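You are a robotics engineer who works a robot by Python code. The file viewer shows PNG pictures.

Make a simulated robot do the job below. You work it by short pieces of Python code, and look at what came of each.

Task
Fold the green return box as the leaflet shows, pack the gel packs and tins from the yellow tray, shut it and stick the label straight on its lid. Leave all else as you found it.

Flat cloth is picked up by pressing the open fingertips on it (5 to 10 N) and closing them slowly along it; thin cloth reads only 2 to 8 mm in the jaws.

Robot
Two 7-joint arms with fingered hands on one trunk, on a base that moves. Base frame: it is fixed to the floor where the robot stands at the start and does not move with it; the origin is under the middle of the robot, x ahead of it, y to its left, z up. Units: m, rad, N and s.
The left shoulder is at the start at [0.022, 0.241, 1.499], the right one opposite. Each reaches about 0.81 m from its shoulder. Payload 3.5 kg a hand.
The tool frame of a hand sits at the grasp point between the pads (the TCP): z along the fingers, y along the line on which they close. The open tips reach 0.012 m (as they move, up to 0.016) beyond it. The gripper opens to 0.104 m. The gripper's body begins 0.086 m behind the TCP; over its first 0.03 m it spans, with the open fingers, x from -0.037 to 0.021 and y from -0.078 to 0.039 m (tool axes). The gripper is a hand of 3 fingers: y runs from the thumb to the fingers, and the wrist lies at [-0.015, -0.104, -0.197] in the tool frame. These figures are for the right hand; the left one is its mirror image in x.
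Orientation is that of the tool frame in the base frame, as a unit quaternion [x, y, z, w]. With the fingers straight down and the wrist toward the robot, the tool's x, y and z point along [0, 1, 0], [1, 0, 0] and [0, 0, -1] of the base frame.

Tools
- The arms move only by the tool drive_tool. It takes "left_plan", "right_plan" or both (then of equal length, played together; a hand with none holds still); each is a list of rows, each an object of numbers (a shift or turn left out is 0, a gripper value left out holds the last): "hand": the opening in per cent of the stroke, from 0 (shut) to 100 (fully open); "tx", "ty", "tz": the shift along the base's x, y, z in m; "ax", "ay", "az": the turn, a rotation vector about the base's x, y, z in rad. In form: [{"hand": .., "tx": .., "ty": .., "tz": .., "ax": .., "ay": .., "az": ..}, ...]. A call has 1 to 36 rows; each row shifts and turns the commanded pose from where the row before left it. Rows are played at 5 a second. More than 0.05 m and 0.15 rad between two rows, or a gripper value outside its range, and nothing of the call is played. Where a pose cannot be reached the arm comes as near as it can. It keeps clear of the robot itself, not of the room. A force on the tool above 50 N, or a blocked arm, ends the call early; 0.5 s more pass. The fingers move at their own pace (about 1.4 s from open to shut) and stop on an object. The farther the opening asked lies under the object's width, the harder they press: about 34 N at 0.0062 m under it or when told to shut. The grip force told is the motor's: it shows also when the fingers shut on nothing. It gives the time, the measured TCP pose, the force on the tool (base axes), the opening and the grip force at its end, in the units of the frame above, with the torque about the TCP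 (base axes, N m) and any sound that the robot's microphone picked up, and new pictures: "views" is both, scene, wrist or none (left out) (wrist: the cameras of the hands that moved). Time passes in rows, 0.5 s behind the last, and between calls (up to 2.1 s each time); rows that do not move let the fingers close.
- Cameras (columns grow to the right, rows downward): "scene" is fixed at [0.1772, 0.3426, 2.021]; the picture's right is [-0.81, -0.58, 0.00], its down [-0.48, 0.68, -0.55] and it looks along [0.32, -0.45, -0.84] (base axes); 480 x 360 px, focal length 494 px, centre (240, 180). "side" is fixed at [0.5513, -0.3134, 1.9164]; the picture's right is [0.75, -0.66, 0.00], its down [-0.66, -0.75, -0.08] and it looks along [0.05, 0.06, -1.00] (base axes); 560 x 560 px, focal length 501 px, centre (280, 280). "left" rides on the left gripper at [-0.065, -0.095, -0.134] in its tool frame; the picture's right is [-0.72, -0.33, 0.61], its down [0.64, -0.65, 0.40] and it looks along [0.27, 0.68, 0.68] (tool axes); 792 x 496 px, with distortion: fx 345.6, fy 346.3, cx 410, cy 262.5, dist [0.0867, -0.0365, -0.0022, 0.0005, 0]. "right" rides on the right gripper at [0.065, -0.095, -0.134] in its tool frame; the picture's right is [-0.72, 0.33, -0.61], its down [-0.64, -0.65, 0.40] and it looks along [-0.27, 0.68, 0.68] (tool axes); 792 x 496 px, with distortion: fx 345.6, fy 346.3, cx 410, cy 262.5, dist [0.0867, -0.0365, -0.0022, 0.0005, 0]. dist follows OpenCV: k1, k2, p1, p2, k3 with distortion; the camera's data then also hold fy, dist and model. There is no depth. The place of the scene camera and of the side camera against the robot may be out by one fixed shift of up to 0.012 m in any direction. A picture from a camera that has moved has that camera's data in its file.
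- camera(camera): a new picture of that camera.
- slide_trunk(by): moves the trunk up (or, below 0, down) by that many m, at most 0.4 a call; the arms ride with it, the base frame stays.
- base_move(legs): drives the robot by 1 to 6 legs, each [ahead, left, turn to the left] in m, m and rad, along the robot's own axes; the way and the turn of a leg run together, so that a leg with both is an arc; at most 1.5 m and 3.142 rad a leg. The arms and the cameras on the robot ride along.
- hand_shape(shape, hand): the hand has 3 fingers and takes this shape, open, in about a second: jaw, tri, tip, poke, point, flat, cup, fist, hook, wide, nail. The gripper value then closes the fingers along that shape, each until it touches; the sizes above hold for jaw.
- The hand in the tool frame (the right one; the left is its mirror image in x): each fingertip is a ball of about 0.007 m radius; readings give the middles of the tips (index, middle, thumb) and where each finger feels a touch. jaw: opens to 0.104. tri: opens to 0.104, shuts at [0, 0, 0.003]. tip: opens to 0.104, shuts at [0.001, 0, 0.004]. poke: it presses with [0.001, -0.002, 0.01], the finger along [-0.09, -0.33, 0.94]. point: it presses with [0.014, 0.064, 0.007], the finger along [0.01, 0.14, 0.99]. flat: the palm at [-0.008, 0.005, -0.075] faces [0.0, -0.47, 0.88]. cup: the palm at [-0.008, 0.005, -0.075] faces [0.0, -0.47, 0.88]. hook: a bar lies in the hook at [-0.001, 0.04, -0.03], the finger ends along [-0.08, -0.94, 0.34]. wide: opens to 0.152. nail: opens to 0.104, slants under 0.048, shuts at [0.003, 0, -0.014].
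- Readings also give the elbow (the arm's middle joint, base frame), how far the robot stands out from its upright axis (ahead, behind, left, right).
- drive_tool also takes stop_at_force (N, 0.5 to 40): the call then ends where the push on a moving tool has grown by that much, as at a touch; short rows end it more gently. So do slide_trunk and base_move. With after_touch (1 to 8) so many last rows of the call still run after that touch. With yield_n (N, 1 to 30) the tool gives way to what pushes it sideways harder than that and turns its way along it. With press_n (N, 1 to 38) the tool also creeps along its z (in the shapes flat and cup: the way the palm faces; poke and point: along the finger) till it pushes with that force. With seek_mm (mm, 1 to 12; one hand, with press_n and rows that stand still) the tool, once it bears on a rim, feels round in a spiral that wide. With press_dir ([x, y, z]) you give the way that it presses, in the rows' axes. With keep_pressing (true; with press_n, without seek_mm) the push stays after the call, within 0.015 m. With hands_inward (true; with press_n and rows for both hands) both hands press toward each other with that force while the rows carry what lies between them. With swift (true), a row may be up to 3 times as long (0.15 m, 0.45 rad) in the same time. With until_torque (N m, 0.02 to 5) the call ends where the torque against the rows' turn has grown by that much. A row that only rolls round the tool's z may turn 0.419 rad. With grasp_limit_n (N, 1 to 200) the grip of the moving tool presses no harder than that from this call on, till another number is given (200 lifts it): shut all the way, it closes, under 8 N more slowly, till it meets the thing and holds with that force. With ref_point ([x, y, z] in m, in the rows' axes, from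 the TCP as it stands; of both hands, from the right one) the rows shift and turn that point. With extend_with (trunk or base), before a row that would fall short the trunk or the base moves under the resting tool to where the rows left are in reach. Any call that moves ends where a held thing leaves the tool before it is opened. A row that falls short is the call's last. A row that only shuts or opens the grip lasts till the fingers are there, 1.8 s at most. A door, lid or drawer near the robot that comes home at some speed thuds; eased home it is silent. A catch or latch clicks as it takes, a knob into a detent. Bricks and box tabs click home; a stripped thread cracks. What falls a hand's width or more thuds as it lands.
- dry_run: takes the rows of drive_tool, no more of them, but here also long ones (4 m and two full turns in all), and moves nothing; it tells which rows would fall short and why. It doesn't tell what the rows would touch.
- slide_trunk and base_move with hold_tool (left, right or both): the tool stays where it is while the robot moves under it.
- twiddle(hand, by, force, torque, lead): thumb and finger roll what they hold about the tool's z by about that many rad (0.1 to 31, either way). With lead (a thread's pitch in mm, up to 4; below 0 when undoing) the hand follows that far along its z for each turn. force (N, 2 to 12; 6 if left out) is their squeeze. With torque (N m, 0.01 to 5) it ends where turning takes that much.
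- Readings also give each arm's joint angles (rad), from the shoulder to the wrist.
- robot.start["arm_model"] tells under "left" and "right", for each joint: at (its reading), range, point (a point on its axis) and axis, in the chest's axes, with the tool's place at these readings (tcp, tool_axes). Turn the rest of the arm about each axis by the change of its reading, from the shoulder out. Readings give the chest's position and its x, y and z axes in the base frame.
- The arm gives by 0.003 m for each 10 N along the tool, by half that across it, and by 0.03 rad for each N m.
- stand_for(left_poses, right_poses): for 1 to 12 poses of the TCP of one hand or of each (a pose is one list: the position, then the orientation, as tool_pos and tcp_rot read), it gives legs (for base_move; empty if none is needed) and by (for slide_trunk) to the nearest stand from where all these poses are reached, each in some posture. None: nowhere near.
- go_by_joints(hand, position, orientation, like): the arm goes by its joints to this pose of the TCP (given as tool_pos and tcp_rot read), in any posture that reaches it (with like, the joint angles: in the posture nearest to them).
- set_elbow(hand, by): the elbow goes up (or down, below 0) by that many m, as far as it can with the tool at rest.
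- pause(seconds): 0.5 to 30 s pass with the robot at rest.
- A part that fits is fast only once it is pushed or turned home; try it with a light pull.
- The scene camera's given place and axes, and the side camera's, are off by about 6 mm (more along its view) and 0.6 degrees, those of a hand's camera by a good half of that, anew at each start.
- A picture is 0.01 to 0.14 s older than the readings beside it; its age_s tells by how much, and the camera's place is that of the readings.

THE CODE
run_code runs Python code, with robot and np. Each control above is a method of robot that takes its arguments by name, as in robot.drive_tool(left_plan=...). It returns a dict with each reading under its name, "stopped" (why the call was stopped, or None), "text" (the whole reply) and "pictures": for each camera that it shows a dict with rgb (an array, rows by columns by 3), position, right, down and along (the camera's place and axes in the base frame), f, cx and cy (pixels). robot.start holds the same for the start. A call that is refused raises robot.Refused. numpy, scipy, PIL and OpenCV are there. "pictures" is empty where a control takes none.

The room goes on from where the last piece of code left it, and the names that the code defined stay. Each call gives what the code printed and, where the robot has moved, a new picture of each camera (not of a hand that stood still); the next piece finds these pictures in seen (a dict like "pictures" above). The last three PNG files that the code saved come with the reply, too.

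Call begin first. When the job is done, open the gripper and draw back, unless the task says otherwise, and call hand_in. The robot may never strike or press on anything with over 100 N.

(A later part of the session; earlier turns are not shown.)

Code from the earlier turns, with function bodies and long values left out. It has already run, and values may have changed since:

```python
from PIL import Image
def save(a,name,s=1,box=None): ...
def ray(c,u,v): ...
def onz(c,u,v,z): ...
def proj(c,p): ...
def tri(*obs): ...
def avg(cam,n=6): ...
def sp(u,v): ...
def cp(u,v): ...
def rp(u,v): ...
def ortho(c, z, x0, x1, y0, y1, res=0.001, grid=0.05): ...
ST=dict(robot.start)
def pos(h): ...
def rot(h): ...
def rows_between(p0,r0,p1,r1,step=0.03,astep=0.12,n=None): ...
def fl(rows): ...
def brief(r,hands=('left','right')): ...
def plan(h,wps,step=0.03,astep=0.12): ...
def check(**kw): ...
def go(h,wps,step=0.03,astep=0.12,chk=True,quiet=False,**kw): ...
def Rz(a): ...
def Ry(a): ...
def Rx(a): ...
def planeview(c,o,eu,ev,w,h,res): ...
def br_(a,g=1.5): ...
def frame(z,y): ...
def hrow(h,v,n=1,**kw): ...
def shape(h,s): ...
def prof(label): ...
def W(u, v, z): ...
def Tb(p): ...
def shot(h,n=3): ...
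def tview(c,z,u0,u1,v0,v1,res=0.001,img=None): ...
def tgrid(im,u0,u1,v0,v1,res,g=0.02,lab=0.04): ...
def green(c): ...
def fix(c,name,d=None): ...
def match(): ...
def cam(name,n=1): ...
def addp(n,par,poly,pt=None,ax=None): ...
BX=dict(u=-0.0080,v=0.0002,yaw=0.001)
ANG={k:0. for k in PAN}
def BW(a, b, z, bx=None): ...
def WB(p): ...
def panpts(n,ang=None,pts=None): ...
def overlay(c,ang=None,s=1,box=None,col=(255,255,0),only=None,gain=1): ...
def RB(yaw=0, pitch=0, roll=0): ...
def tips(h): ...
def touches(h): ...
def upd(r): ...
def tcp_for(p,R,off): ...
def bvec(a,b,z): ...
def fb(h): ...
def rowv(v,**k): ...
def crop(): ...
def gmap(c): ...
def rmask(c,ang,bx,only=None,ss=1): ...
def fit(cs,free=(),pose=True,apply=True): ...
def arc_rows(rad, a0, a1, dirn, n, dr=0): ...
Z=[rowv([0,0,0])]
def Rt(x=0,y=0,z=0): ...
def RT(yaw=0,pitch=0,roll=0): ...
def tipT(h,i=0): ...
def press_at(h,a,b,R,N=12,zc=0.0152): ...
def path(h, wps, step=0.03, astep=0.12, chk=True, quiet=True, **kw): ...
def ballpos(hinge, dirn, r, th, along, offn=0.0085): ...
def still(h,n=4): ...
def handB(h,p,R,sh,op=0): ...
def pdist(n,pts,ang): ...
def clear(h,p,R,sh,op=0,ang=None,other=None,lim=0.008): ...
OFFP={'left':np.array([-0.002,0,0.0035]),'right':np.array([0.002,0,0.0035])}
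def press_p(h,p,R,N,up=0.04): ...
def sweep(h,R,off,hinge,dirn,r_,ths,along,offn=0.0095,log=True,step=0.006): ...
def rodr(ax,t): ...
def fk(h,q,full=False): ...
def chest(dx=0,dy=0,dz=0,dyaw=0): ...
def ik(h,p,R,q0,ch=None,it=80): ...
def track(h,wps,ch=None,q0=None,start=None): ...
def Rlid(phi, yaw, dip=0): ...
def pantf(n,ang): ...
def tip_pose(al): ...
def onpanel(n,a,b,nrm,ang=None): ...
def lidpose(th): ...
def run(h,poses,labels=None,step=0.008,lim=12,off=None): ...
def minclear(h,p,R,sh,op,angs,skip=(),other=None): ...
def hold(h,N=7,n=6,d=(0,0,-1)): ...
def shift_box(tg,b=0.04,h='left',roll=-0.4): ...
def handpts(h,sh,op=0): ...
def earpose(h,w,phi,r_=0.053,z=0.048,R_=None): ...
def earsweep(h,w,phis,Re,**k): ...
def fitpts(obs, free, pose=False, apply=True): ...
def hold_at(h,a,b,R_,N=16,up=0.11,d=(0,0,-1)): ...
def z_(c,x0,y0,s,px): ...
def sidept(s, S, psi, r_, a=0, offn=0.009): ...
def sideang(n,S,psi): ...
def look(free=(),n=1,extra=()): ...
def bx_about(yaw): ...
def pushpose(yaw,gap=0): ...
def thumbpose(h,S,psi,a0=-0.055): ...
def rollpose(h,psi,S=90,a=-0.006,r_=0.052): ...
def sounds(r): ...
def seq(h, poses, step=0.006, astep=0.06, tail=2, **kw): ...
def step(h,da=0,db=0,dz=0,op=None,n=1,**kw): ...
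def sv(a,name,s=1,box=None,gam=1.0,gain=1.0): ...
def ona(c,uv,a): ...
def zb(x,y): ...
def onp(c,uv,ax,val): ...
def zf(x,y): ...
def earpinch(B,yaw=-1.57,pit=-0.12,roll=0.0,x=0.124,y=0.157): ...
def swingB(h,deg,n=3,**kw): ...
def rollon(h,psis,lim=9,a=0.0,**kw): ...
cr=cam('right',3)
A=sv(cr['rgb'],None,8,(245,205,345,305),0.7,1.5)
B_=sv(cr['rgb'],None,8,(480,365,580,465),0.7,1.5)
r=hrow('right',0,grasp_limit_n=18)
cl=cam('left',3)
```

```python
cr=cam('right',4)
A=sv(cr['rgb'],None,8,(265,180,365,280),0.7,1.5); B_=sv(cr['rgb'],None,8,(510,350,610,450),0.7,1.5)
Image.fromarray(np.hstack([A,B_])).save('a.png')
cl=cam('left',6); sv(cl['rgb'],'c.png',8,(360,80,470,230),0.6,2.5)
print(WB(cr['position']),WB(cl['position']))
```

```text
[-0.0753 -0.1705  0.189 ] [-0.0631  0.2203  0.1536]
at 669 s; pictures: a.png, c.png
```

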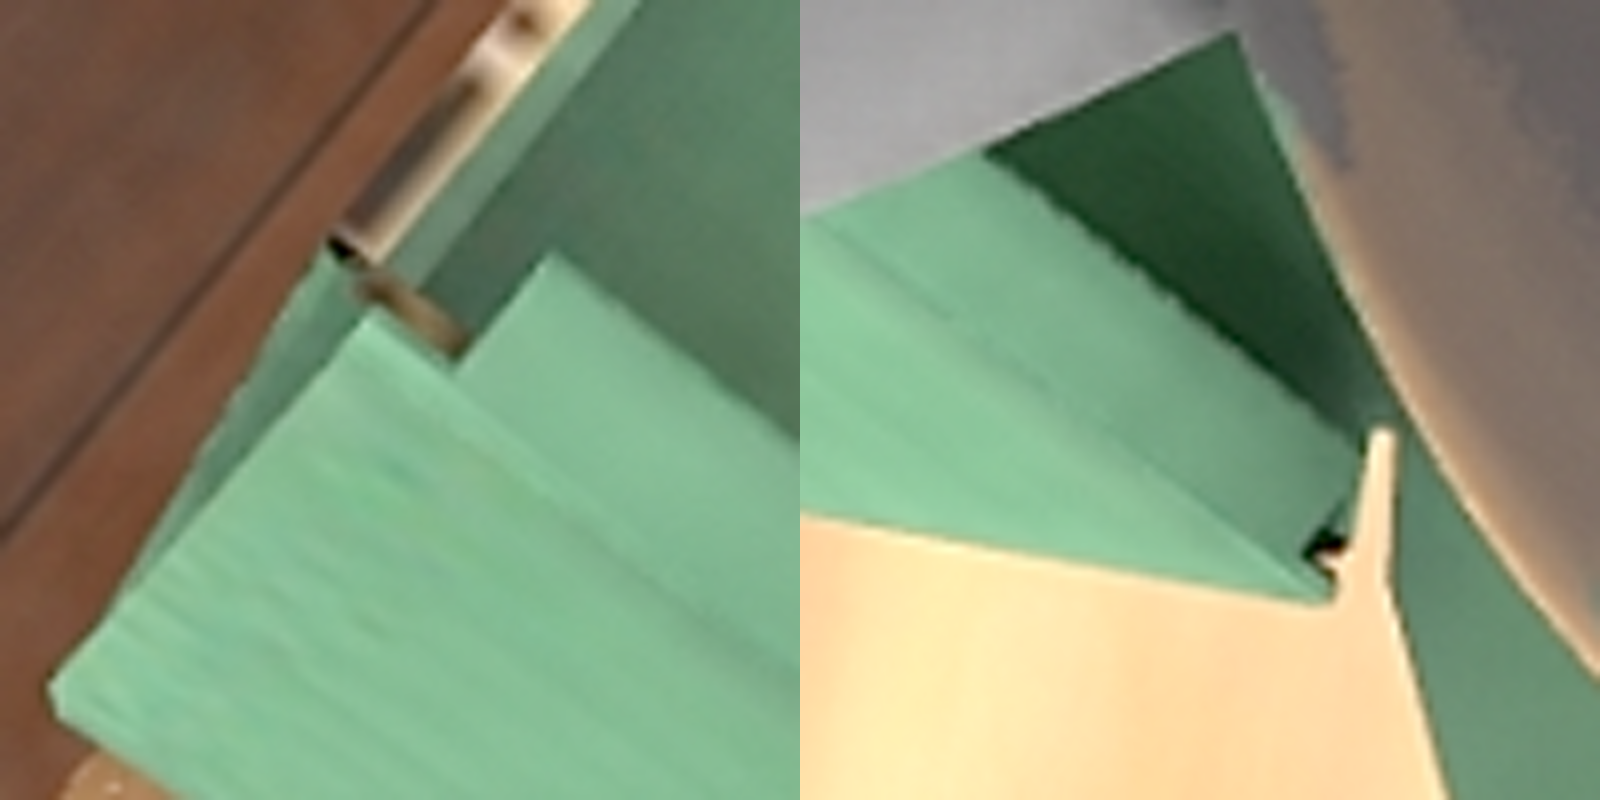

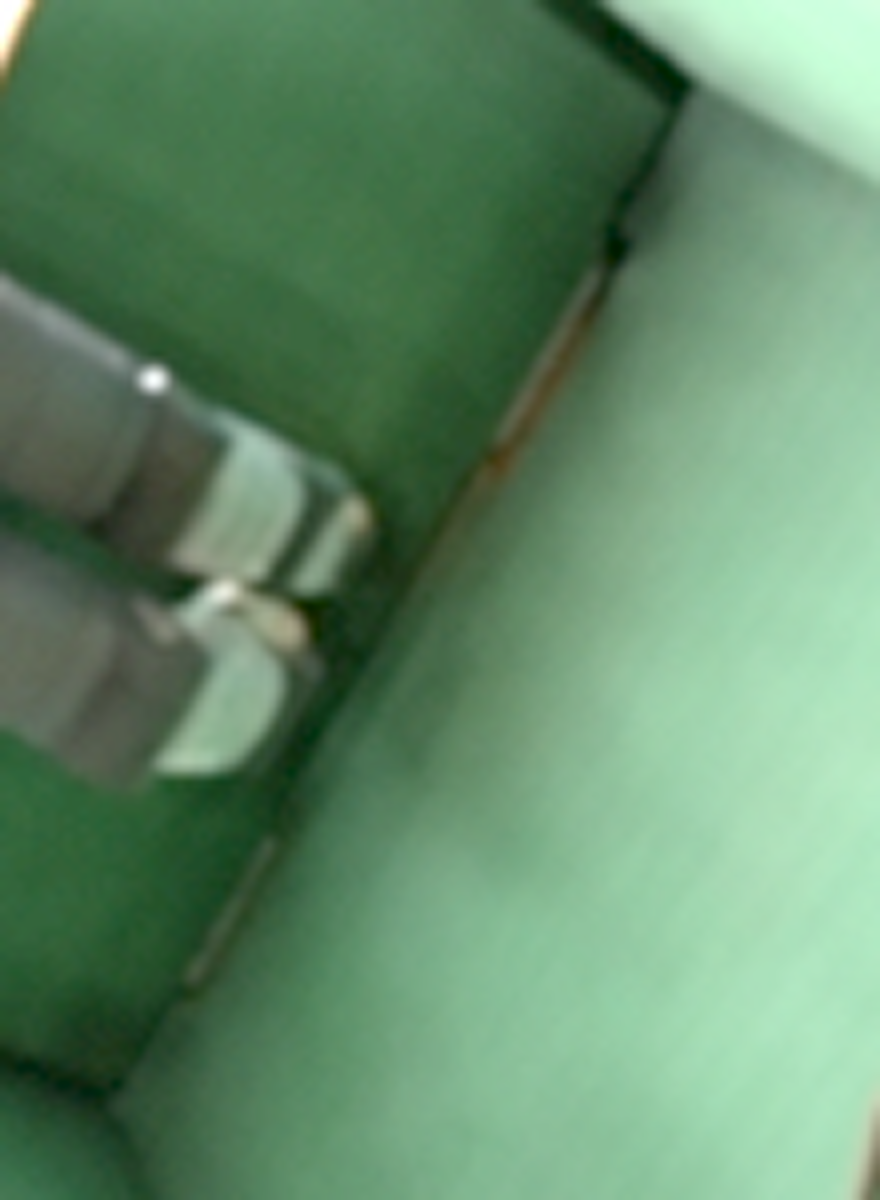

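```python
def zb(x,y): return (510+(x-800+.5)/8-.5,350+(y+.5)/8-.5)
def zf(x,y): return (265+(x+.5)/8-.5,180+(y+.5)/8-.5)
for n,q in dict(stripout=(1302,555),stripin=(1362,470),outertop=(1335,600),outerlow=(800,512)).items():
    print(n,[onp(cr,zb(*q),0,a).round(4).tolist() for a in (0.068,0.071,0.0755)])
for n,q in dict(outc=(370,315),stripout=(455,372),stripin=(550,255),Ftop=(330,238)).items():
    print(n,[onp(cr,zf(*q),2,z).round(4).tolist() for z in (0.073,0.076,0.079)])
print('bottom',onp(cr,zf(55,700),2,0.001))
# strip edges: triangulate inner edge with the left camera
def zl(x,y): return (280+(x+.5)/4-.5,0+(y+.5)/4-.5)
p,e=tri((cr,*zf(550,255)),(cl,*zl(400,180))); print(WB(p),e)
p,e=tri((cr,*zf(330,238)),(cl,*zl(435,148))); print(WB(p),e)
```

```text
stripout [[0.068, -0.1174, 0.0801], [0.071, -0.1163, 0.0779], [0.0755, -0.1146, 0.0744]]
stripin [[0.068, -0.1122, 0.0827], [0.071, -0.111, 0.0804], [0.0755, -0.1091, 0.0771]]
outertop [[0.068, -0.1195, 0.0826], [0.071, -0.1184, 0.0803], [0.0755, -0.1168, 0.077]]
outerlow [[0.068, -0.1204, 0.0446], [0.071, -0.1193, 0.0416], [0.0755, -0.1177, 0.037]]
outc [[-0.0733, -0.1156, 0.073], [-0.0734, -0.117, 0.076], [-0.0734, -0.1184, 0.079]]
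stripout [[-0.069, -0.1152, 0.073], [-0.0692, -0.1166, 0.076], [-0.0694, -0.1181, 0.079]]
stripin [[-0.0689, -0.1076, 0.073], [-0.069, -0.1092, 0.076], [-0.0692, -0.1108, 0.079]]
Ftop [[-0.0766, -0.1138, 0.073], [-0.0766, -0.1153, 0.076], [-0.0765, -0.1167, 0.079]]
bottom [-0.0722 -0.117   0.001 ]
[-0.0689 -0.1099  0.0772] [0.0002, 0.0002]
[-0.0769 -0.1136  0.0727] [0.0002, 0.0002]
at 669 s; pictures: none, as the robot has not moved
```

```python
BX['u']+=0.0015
r=hrow('right',32); print(sounds(r),fb('right').round(1),fb('left').round(1)); print(tips('right'))
p=pos('right')
r=path('right',[(p+[0,0,0.085],None)],step=0.015); print(sounds(r),fb('right').round(1),fb('left').round(1))
cl=cam('left',3); sv(cl['rgb'],'c.png',4,(280,0,560,270),0.6,2)
cr=cam('right',2); sv(cr['rgb'],'a.png',1.5,None,0.8,1.3)
```

```text
[] [0.1 0.9 1.2] [-0.3 -0.4 -0.1]
[[-0.0079 -0.0877  0.0188]
 [ 0.0099 -0.0878  0.019 ]
 [-0.003  -0.1364  0.0321]]
[] [0.1 0.2 0. ] [ 0.  -0.7  0.7]
at 672 s; pictures: scene, right, side, c.png, a.png
```

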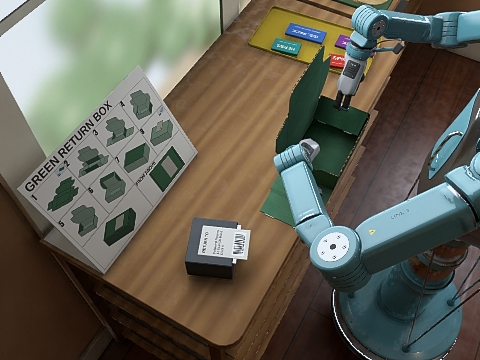

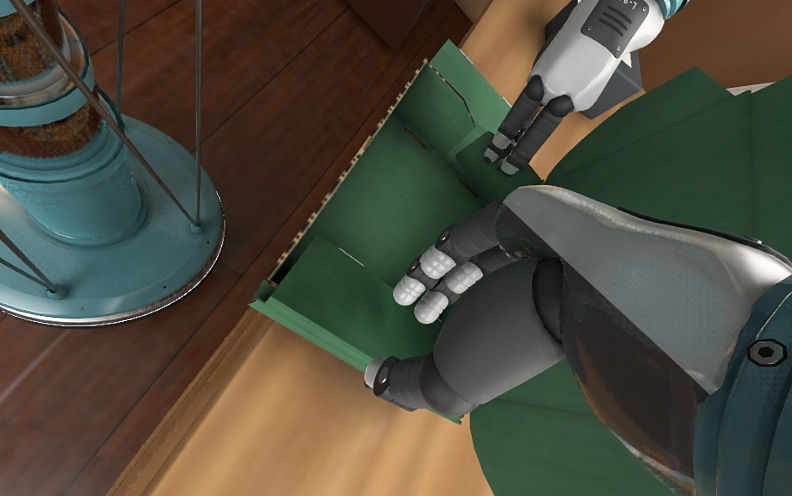

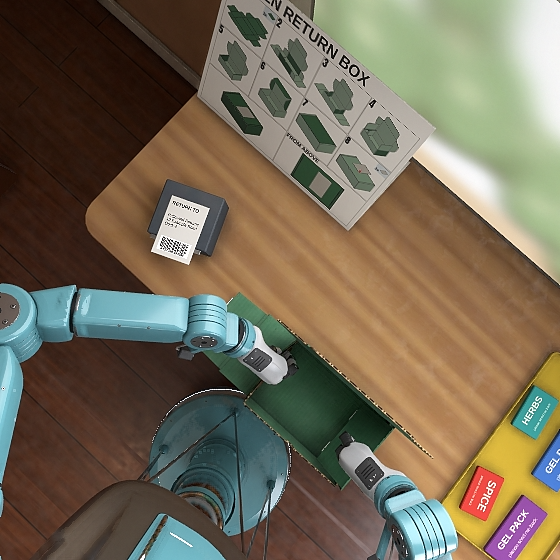

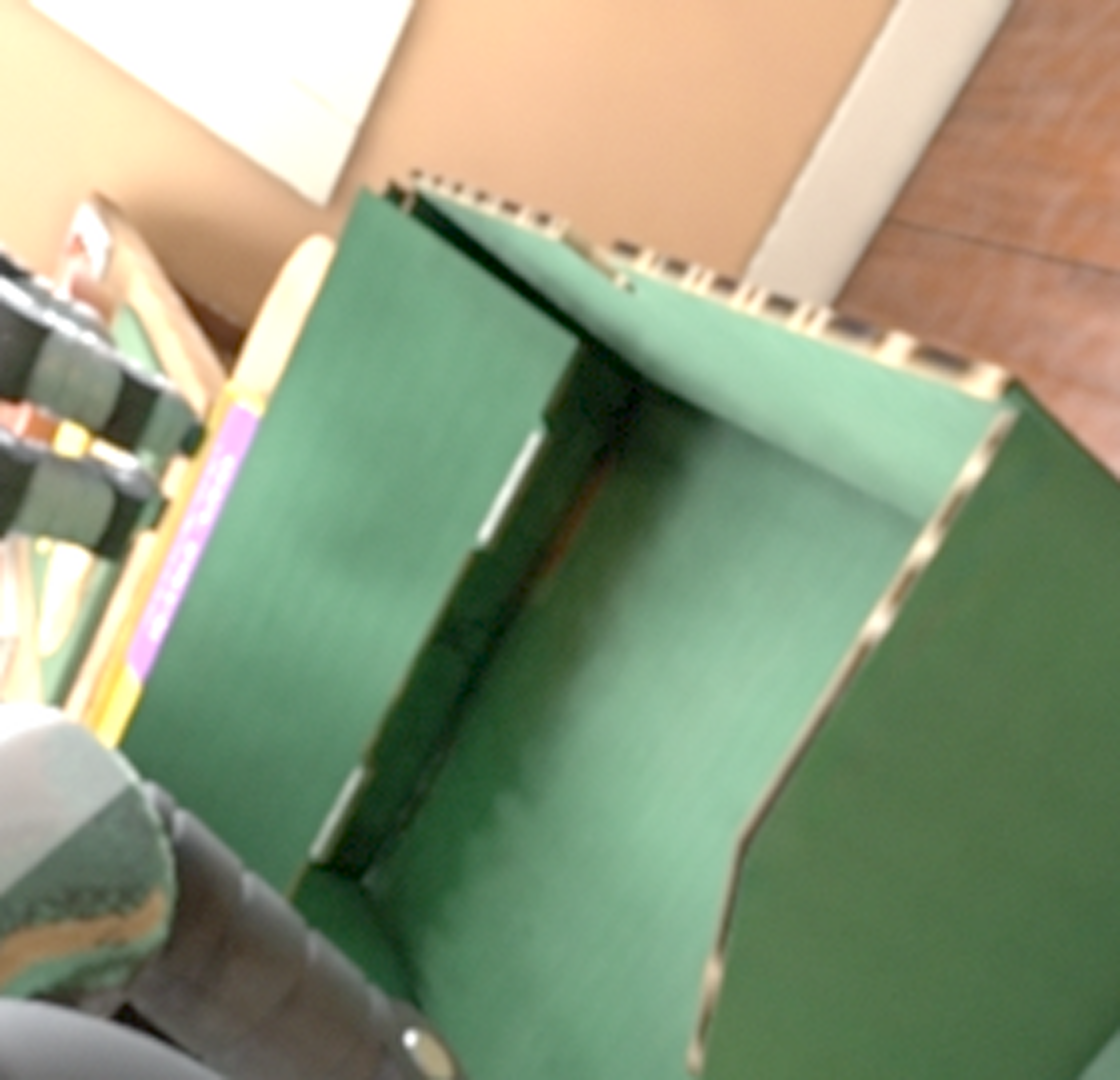

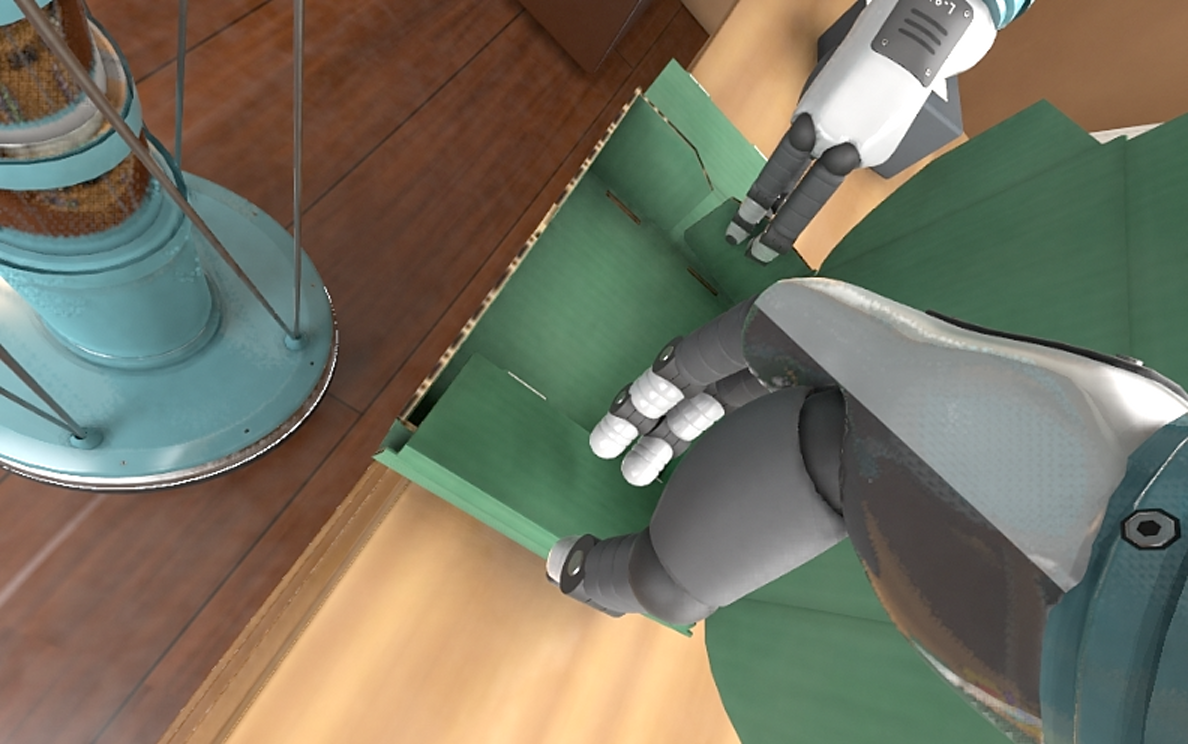

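```python
ANG.update(SR=78,TR=45,IR=95,B=89)
cs=look(('SR','B','IR','F'),2,extra=('right','left'))
save(overlay(cs[2],s=1.5,gain=1.2),'a.png'); save(overlay(cs[0],s=3,box=(190,260,460,520)),'b.png')
```

```text
{'u': -0.1453, 'v': 0.0052, 'yaw': 0.0157} {'SR': 81.7, 'B': 88.3, 'IR': 89.4, 'F': 87.9} -239292 -239292
at 672 s; pictures: a.png, b.png
```

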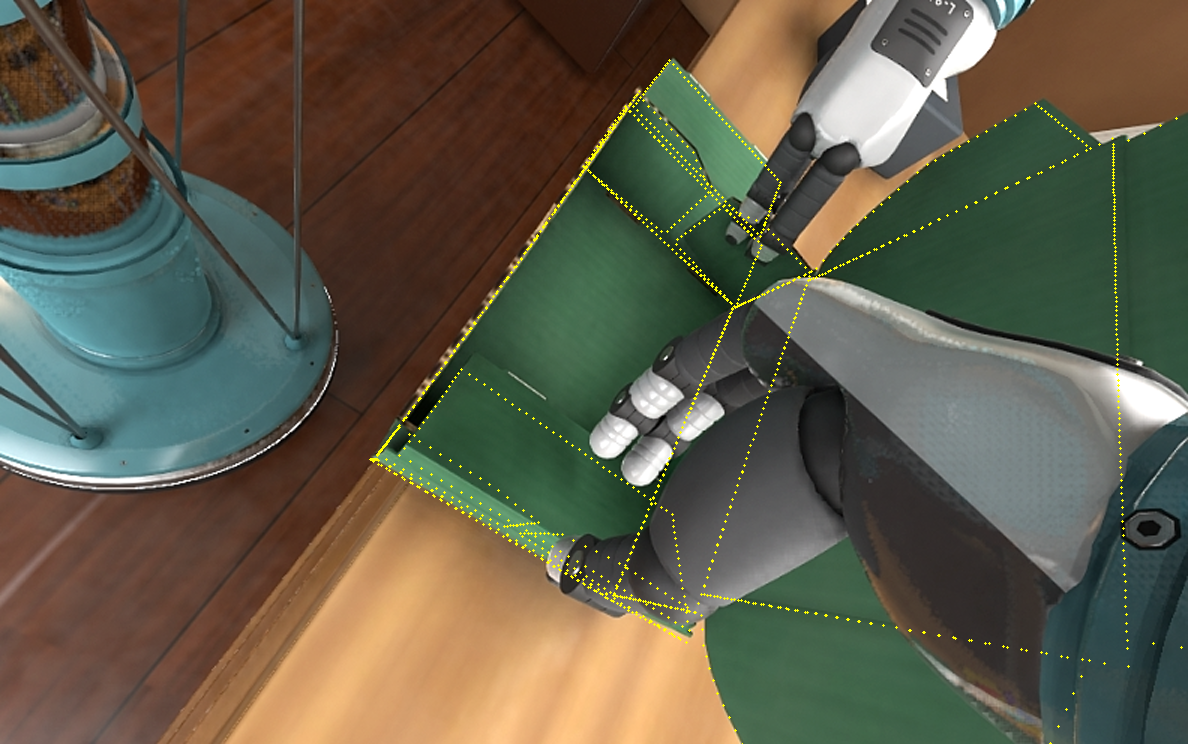

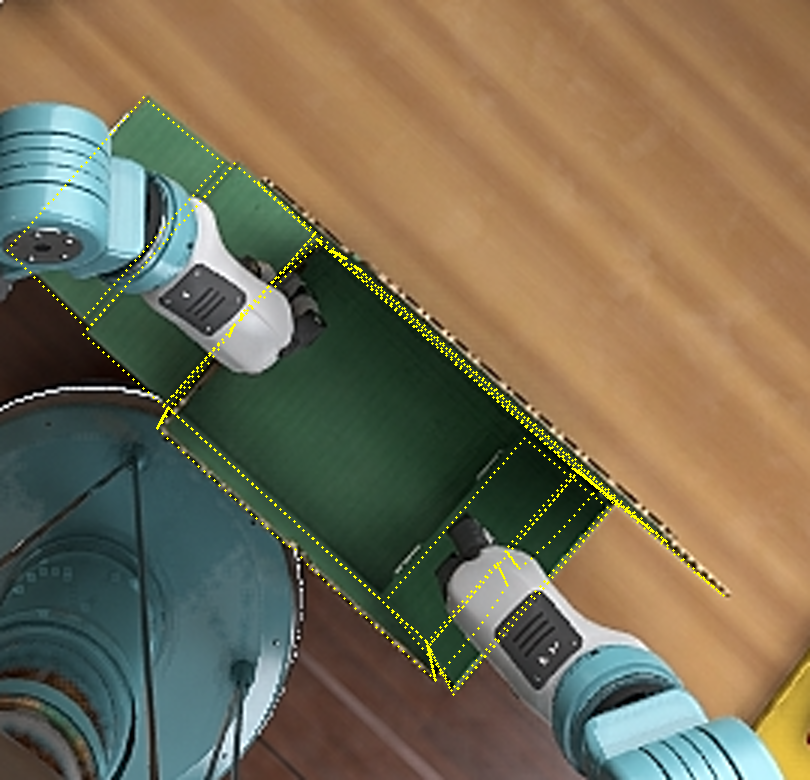

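```python
BX['v']=0.0072
an=dict(ANG,SR=90,TR=65,IR=115)
pr,Rr,op=rollpose('right',178,a=0.018)
print('right',clear('right',pr,Rr,'jaw',10,an,lim=0.012))
oth=handB('right',pr,Rr,'jaw',10)
for yaw in (-1.3,-1.0,-0.7):
  for pit in (-0.2,-0.4):
    R_=RB(yaw,pit); p=tcp_for(BW(-0.038,-0.1105,0.085),R_,OFFP['left'])
    print(yaw,pit,clear('left',p,R_,'poke',0,an,oth,lim=0.004),WB(p+R_.apply([0.015,-0.104,-0.197])).round(3),WB(p+R_.apply([-0.065,-0.095,-0.134])).round(3))
print('rcam',WB(pr+Rr.apply([0.065,-0.095,-0.134])))
```

```text
right ['idx2-eFR 10.7', 'mid2-eBR 1.1', 'thb2-SR -2.8', 'thb1-TR -0.6', 'mid2-IR -0.9']
-1.3 -0.2 ['idx2-TR 0.8', 'idx2-IR 0.8', 'mid0-OTHER.palm -5.9'] [-0.06   0.031  0.261] [-0.131 -0.011  0.201]
-1.3 -0.4 ['idx2-TR 0.8', 'idx2-IR 0.8', 'mid0-OTHER.palm -0.3'] [-0.068  0.062  0.229] [-0.136  0.009  0.175]
-1.0 -0.2 ['idx2-TR 0.8', 'idx2-IR 0.8', 'mid0-OTHER.palm -7.5'] [-0.1    0.018  0.261] [-0.156 -0.043  0.201]
-1.0 -0.4 ['idx2-TR 0.8', 'idx2-IR 0.8', 'mid0-OTHER.palm 0.1'] [-0.118  0.045  0.229] [-0.167 -0.026  0.175]
-0.7 -0.2 ['idx2-TR 0.8', 'idx2-IR 0.8', 'mid0-OTHER.palm -7.5'] [-0.135 -0.006  0.261] [-0.171 -0.081  0.201]
-0.7 -0.4 ['idx2-TR 0.8', 'idx2-IR 0.8', 'mid0-OTHER.palm 1.1'] [-0.16   0.015  0.229] [-0.186 -0.068  0.175]
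rcam [-0.0526 -0.1695  0.1824]
at 672 s; pictures: none, as the robot has not moved
```

```python
def wallpinch(h,a,z=0.03,pit=0.12,roll=0,b=0.1132):
    s=1 if h=='left' else -1; R_=RB(-s*1.55,pit,roll)
    return tcp_for(BW(a,s*b,z),R_,[0.002*s,0,0.0035]),R_
for ar,rl in ((0.02,0),(0.028,0),(0.03,-0.05)):
  for pit_r in (0.12,0.25):
    pr,Rr=wallpinch('right',ar,0.034,pit_r,rl); print('R',ar,pit_r,clear('right',pr,Rr,'jaw',10,an,lim=0.012))
    oth=handB('right',pr,Rr,'jaw',10)
    for al,yaw,pit in ((-0.045,-0.9,-0.45),(-0.05,-0.7,-0.5)):
        R_=RB(yaw,pit); p=tcp_for(BW(al,-0.1105,0.085),R_,OFFP['left'])
        print('    ',al,yaw,pit,clear('left',p,R_,'poke',0,an,oth,lim=0.0))
R_=RB(-0.9,-0.45); p=tcp_for(BW(-0.045,-0.1105,0.085),R_,OFFP['left'])
track('left',[(pos('left')+[0,0,0.06],rot('left')),(p+[0,0,0.04],R_),(p,R_)])
```

```text
R 0.02 0.12 ['mid2-eBR 0.9', 'thb2-SR -1.6', 'thb1-TR 5.4', 'mid2-IR -1.2']
     -0.045 -0.9 -0.45 ['mid0-OTHER.palm 12.3']
     -0.05 -0.7 -0.5 ['mid0-OTHER.palm 19.3']
R 0.02 0.25 ['wrist-tuck 8.1', 'mid2-eBR 0.6', 'thb2-SR -2.0', 'thb1-TR 0.4', 'mid2-IR -1.5']
     -0.045 -0.9 -0.45 ['mid0-OTHER.palm 12.8']
     -0.05 -0.7 -0.5 ['mid0-OTHER.palm 20.1']
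R 0.028 0.12 ['mid2-eBR 1.0', 'thb2-SR -1.6', 'thb1-TR 5.4', 'mid2-IR -1.2', 'wrist-wR 6.2']
     -0.045 -0.9 -0.45 ['mid0-OTHER.palm 20.1']
     -0.05 -0.7 -0.5 []
R 0.028 0.25 ['wrist-tuck 2.4', 'mid2-eBR 0.7', 'thb2-SR -2.0', 'thb1-TR 0.4', 'mid2-IR -1.5', 'wrist-wR 5.2']
     -0.045 -0.9 -0.45 ['mid0-OTHER.palm 20.6']
     -0.05 -0.7 -0.5 []
R 0.03 0.12 ['mid2-eBR 1.1', 'thb2-SR -1.6', 'thb1-TR 5.4', 'mid2-IR -1.2']
     -0.045 -0.9 -0.45 ['mid0-OTHER.palm 16.4']
     -0.05 -0.7 -0.5 ['mid0-OTHER.palm 23.6']
R 0.03 0.25 ['wrist-tuck 9.3', 'mid2-eBR 0.8', 'thb2-SR -2.0', 'thb1-TR 0.3', 'mid2-IR -1.5', 'wrist-wR 11.7']
     -0.045 -0.9 -0.45 ['mid0-OTHER.palm 16.6']
     -0.05 -0.7 -0.5 ['mid0-OTHER.palm 24.0']
  err 0.000 [ 1.08  0.88 -1.36  1.85  1.61 -0.75 -0.99] elbow [-0.33  0.46  1.24]
  err 0.000 [ 0.54  0.29 -1.18  2.06  0.09 -0.95  0.55] elbow [-0.36  0.31  1.08]
  err 0.000 [ 0.48  0.3  -1.19  1.97  0.02 -0.83  0.56] elbow [-0.38  0.31  1.08]
at 672 s; pictures: none, as the robot has not moved
```

```python
pr,Rr,op=rollpose('right',116,S=81,a=0.02)
hrow('right',60)
pr=pr+bvec(0,-0.004,0)
path('right',[(pr+[0,0,0.035],Rr),(pr,Rr)],step=0.01,stop_at_force=3); print(tips('right'),fb('right').round(1))
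seq('right',[rollpose('right',128,S=88,a=0.02)],step=0.004)
rollon('right',(142,156,168),a=0.02)
pr,Rr=wallpinch('right',0.02,0.031,0.2)
r=seq('right',[(pr,Rr,12)],step=0.004)
r=hrow('right',0,grasp_limit_n=15); print(sounds(r),ST['right_width'],ST['right_grasp_force'],fb('right').round(1),fb('left').round(1)); print(tips('right'))
cl=cam('left',3); sv(cl['rgb'],'c.png',4,(280,0,560,270),0.6,2)
```

```text
[[ 0.0118 -0.0659  0.0699]
 [ 0.0283 -0.0664  0.0694]
 [ 0.014  -0.1403  0.05  ]] [-0.4 -0.2  0.5]
F [-0.6 -2.1 -0.1] other [0.6 1.4 0.6] w 0.0288 grip 3.1 touch [[0.0042, 0.0131, 0.0054], None, [0.0008, -0.0128, 0.0033]]
[[ 0.0129 -0.0777  0.0533]
 [ 0.029  -0.0768  0.0531]
 [ 0.0152 -0.1168  0.052 ]]
psi 142 F [0.1 0.2 0.4] other [0.1 0.5 0.7] w 0.0384 grip 0.1 touch [[0.0042, 0.0194, 0.0076], None, None]
[[ 0.0116 -0.0737  0.0399]
 [ 0.0288 -0.0731  0.0387]
 [ 0.0154 -0.1235  0.0416]]
psi 156 F [ 0.3 -1.1  0.4] other [0.3 0.5 1. ] w 0.0245 grip 2.9 touch [[0.005, 0.0113, 0.006], [-0.0112, 0.012, 0.0064], [0.0008, -0.0104, 0.0005]]
[[ 0.0121 -0.0879  0.032 ]
 [ 0.0287 -0.088   0.0324]
 [ 0.0166 -0.1214  0.0369]]
psi 168 F [-0.1 -1.5  2.6] other [0.3 1.  0.3] w 0.0176 grip 2.2 touch [[0.006, 0.0082, 0.0043], [-0.0113, 0.0089, 0.005], [0.0008, -0.0048, 0.0005]]
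[[ 0.0118 -0.0923  0.0282]
 [ 0.0281 -0.0929  0.0275]
 [ 0.0165 -0.1181  0.0327]]
F [-0.   0.3  0.2] other [-0.  -0.4  0.2] w 0.0117 grip 3.0 touch [[0.0065, 0.0064, 0.0033], [-0.0113, 0.0064, 0.004], [0.0002, -0.0042, 0.0009]]
[[ 0.0121 -0.1023  0.0293]
 [ 0.0292 -0.1015  0.0293]
 [ 0.0181 -0.1222  0.0347]]
[] 0.0112 15.0 [-0.  0. -0.] [ 0.2 -0.2  0.1]
[[ 0.0122 -0.1032  0.0292]
 [ 0.0294 -0.1025  0.0298]
 [ 0.0184 -0.1213  0.0347]]
at 685 s; pictures: scene, right, side, c.png
```

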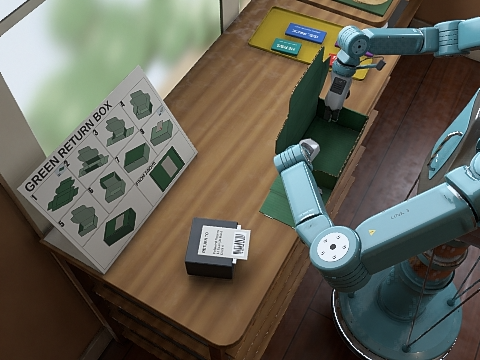

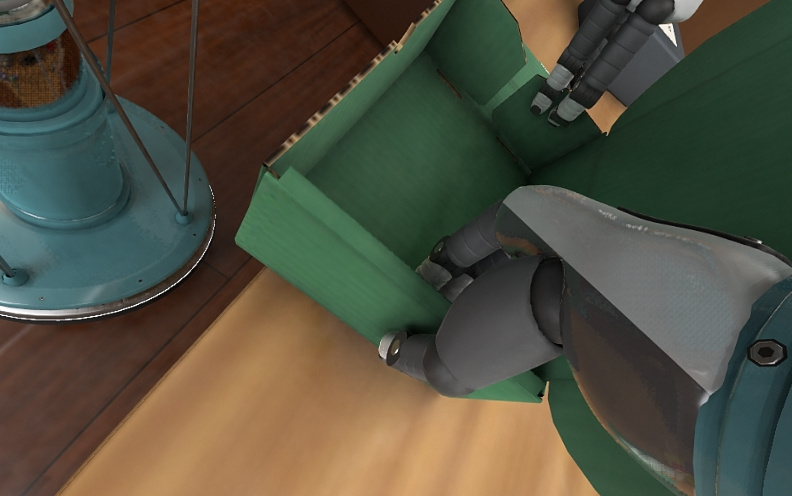

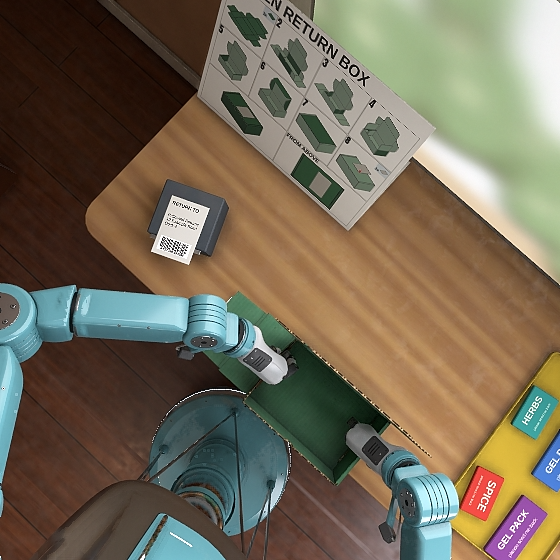

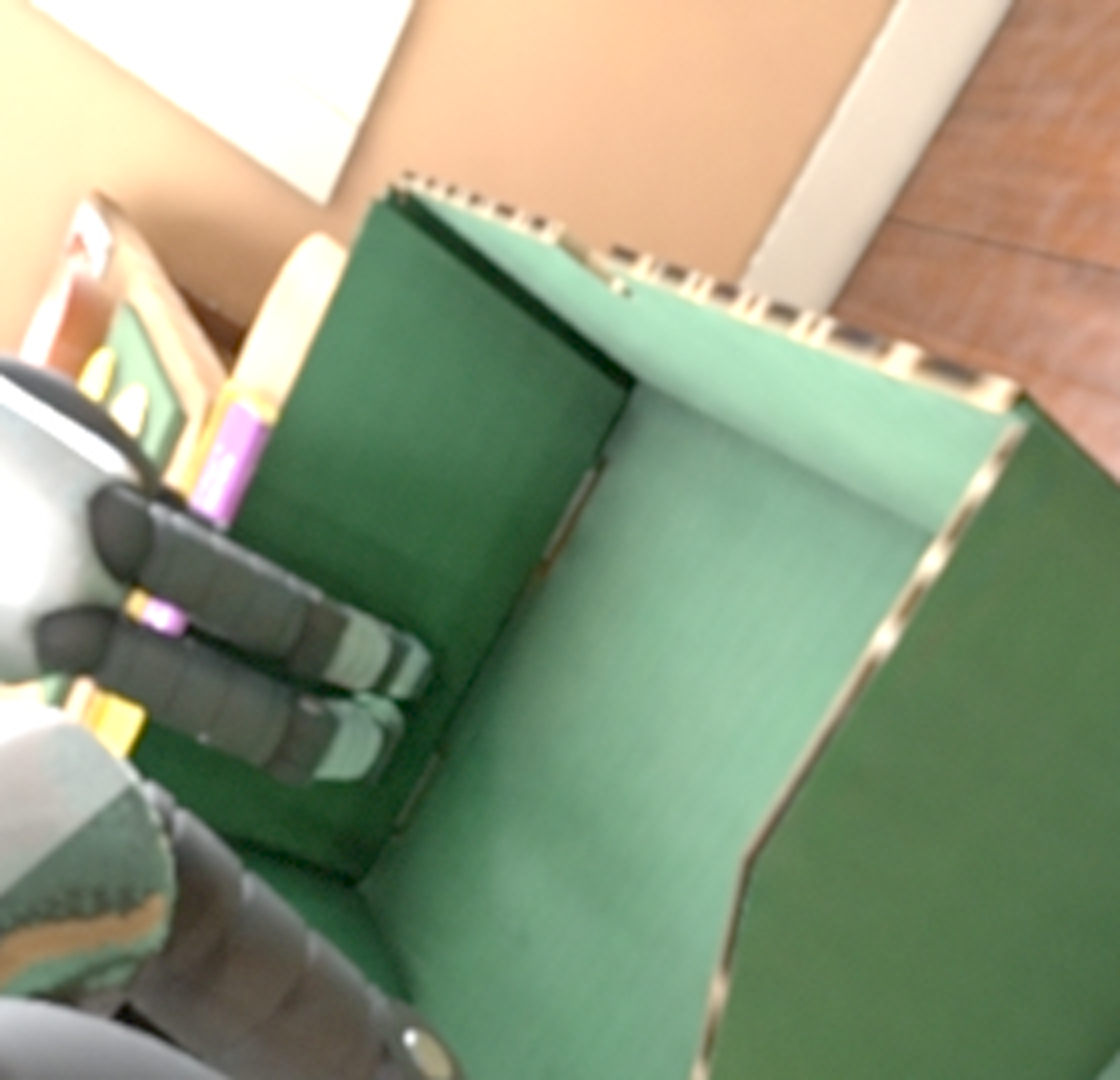

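```python
ANG.update(SR=90,TR=65,IR=115)
hrow('left',25,grasp_limit_n=200)
p=pos('left')
path('left',[(p+[0,0,0.06]+bvec(-0.01,0,0),None),(p+[0,0,0.085]+bvec(-0.04,0,0),None)],step=0.015)
shape('left','poke'); hrow('left',0)
cs=look(('B','F'),1,extra=('right',))
RL=RB(-0.9,-0.45); p=tcp_for(BW(-0.043,-0.1105,0.085),RL,OFFP['left'])
path('left',[(p+[0,0,0.04]+bvec(0,0.05,0),RL),(p+[0,0,0.008],RL)],step=0.02)
print(tips('left'),fb('left').round(1),fb('right').round(1))
cr=cam('right',2); cl=cam('left',2)
save(overlay(cr,s=3,gain=1.2,box=(180,40,480,300),only=['TR','F']),'a.png'); sv(cl['rgb'],'c.png',1.5,None,0.8,1.3)
```

```text
{'u': -0.1436, 'v': 0.0083, 'yaw': 0.018} {'B': 88.9, 'F': 88.2} -121602 -121602
[[-0.0431 -0.1114  0.094 ]
 [-0.0505 -0.0838  0.1366]
 [-0.0594 -0.095   0.1318]] [-0.2  0.6  0. ] [ 0.1 -1.   0.1]
at 693 s; pictures: scene, left, side, a.png, c.png
```

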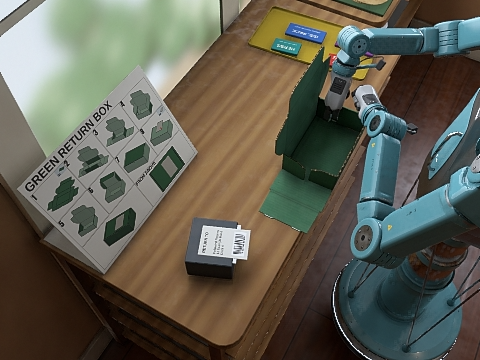

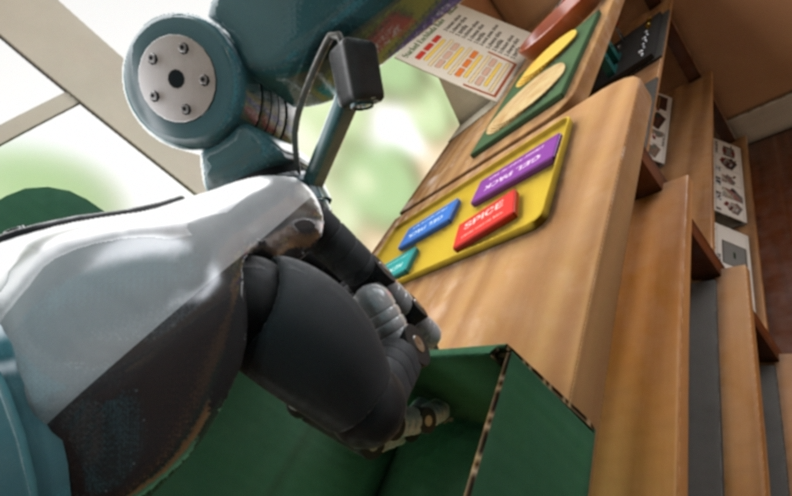

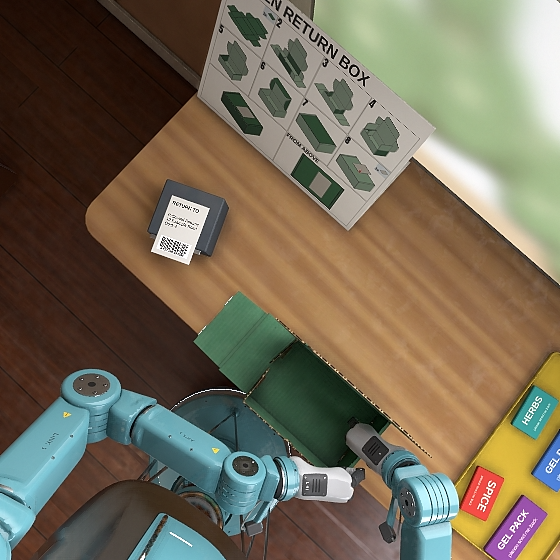

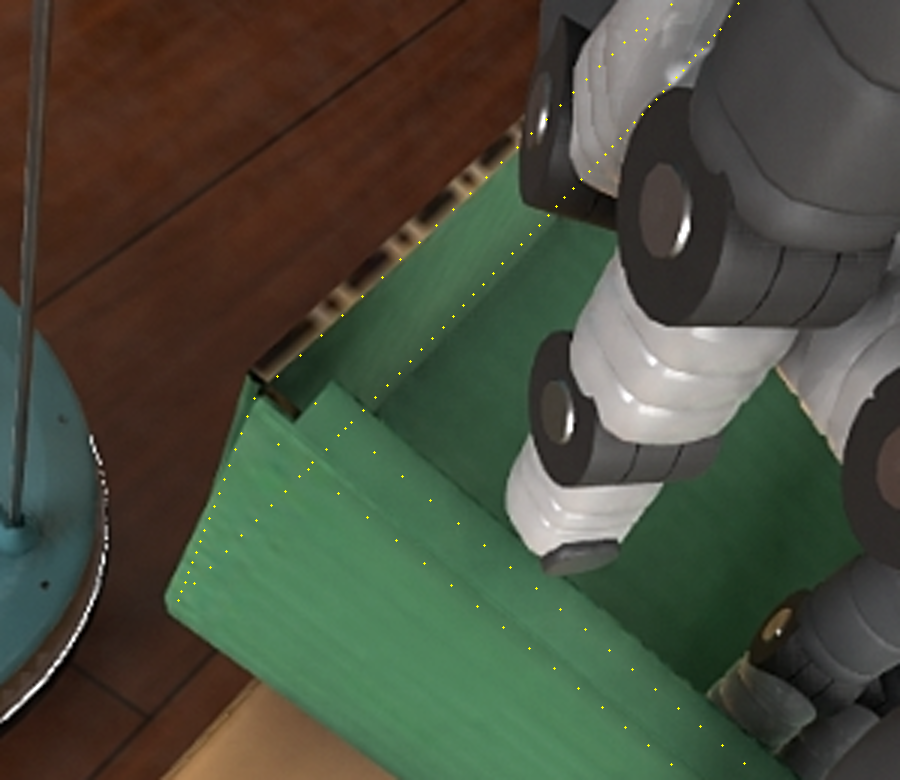

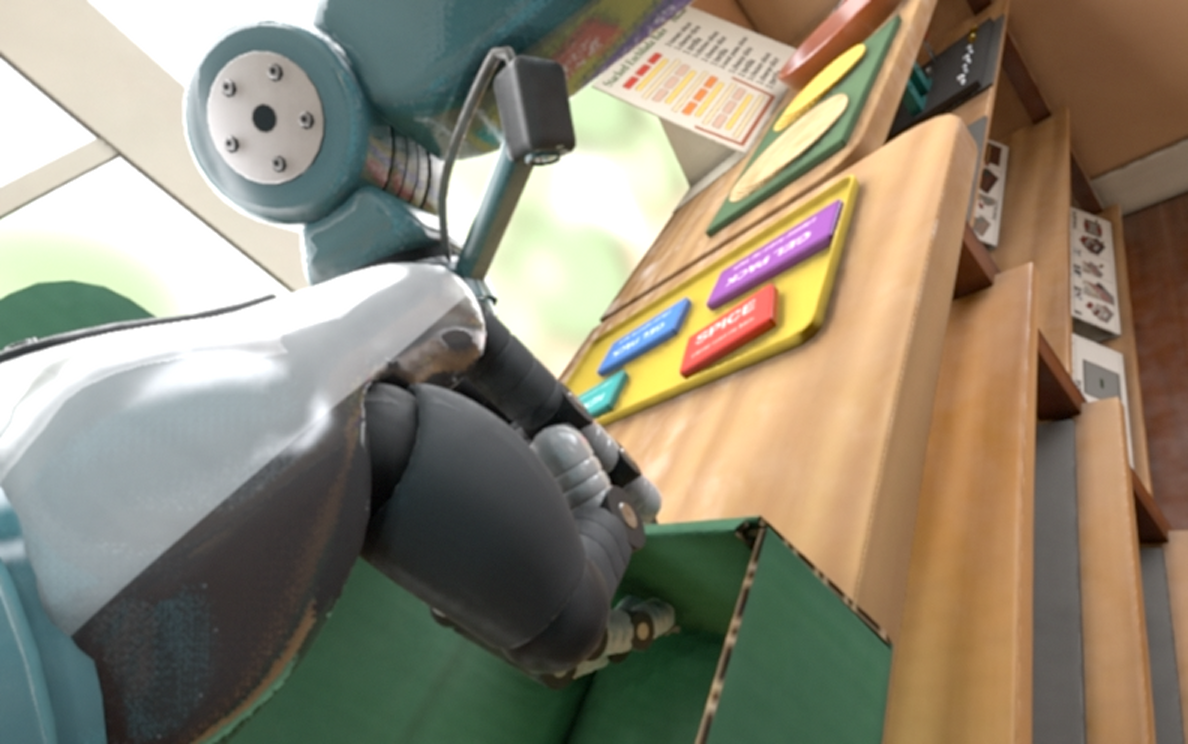

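```python
r=hrow('right',0,grasp_limit_n=7); print(sounds(r),ST['right_width'],ST['right_grasp_force'])
step('left',db=-0.0008)
r=path('left',[(pos('left')-[0,0,0.016],None)],step=0.002,stop_at_force=2); print(tips('left')[0],fb('left').round(1))
for N in (8,14,20):
    r=upd(robot.drive_tool(left_plan=Z*8,press_n=N,press_dir=[0,0,-1])); print(N,sounds(r),r['stopped'],tips('left')[0],fb('left').round(1),fb('right').round(1),ST['right_width'])
    if sounds(r): break
cr=cam('right',2); cl=cam('left',2)
sv(cr['rgb'],'a.png',3,(180,40,480,300),0.8,1.3); sv(cl['rgb'],'c.png',4,(380,300,620,496),0.6,2)
```

```text
[] 0.0107 7.8
F [-0.1 -0.2  0.1] oth [-0.1  0.1  0.3] w 0.0 g 0.1 fing [-0.0475 -0.0989  0.1153] thumb [-0.06   -0.0962  0.1318]  
time: 697.0 | Ltool_pos: [0.4484, -0.5965, 0.986] | Ltcp_rot: [0.899, 0.376, 0.087, 0.209] | Lforce: [0.2, -0.6, 1.2] | Lwrist_torque: [0.01, 0.03, -0.02] | Lwidth: 0.0 | Lgrasp_force: 0.1 | Ltouch: [[-0.0021, -0.0039, 0.007], -, -] | stopped in row 8 (left hand): the force on the tool changed by as much as was asked; the commanded pose now lies on the row's line, as far along as the tool got
[-0.042  -0.1121  0.0828] [ 0.1 -0.6  1.2]
8 [] None [-0.0414 -0.1155  0.0786] [-0.5 -0.5  5.9] [0.7 0.1 0. ] 0.0094
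14 [] None [-0.0423 -0.1157  0.0798] [ 0.4 -2.4 12.8] [1.2 0.3 0.3] 0.0094
20 [] None [-0.0433 -0.1161  0.0796] [ 0.4 -1.9 18.8] [ 1.3 -0.   0. ] 0.0094
at 703 s; pictures: scene, left, side, a.png, c.png
```

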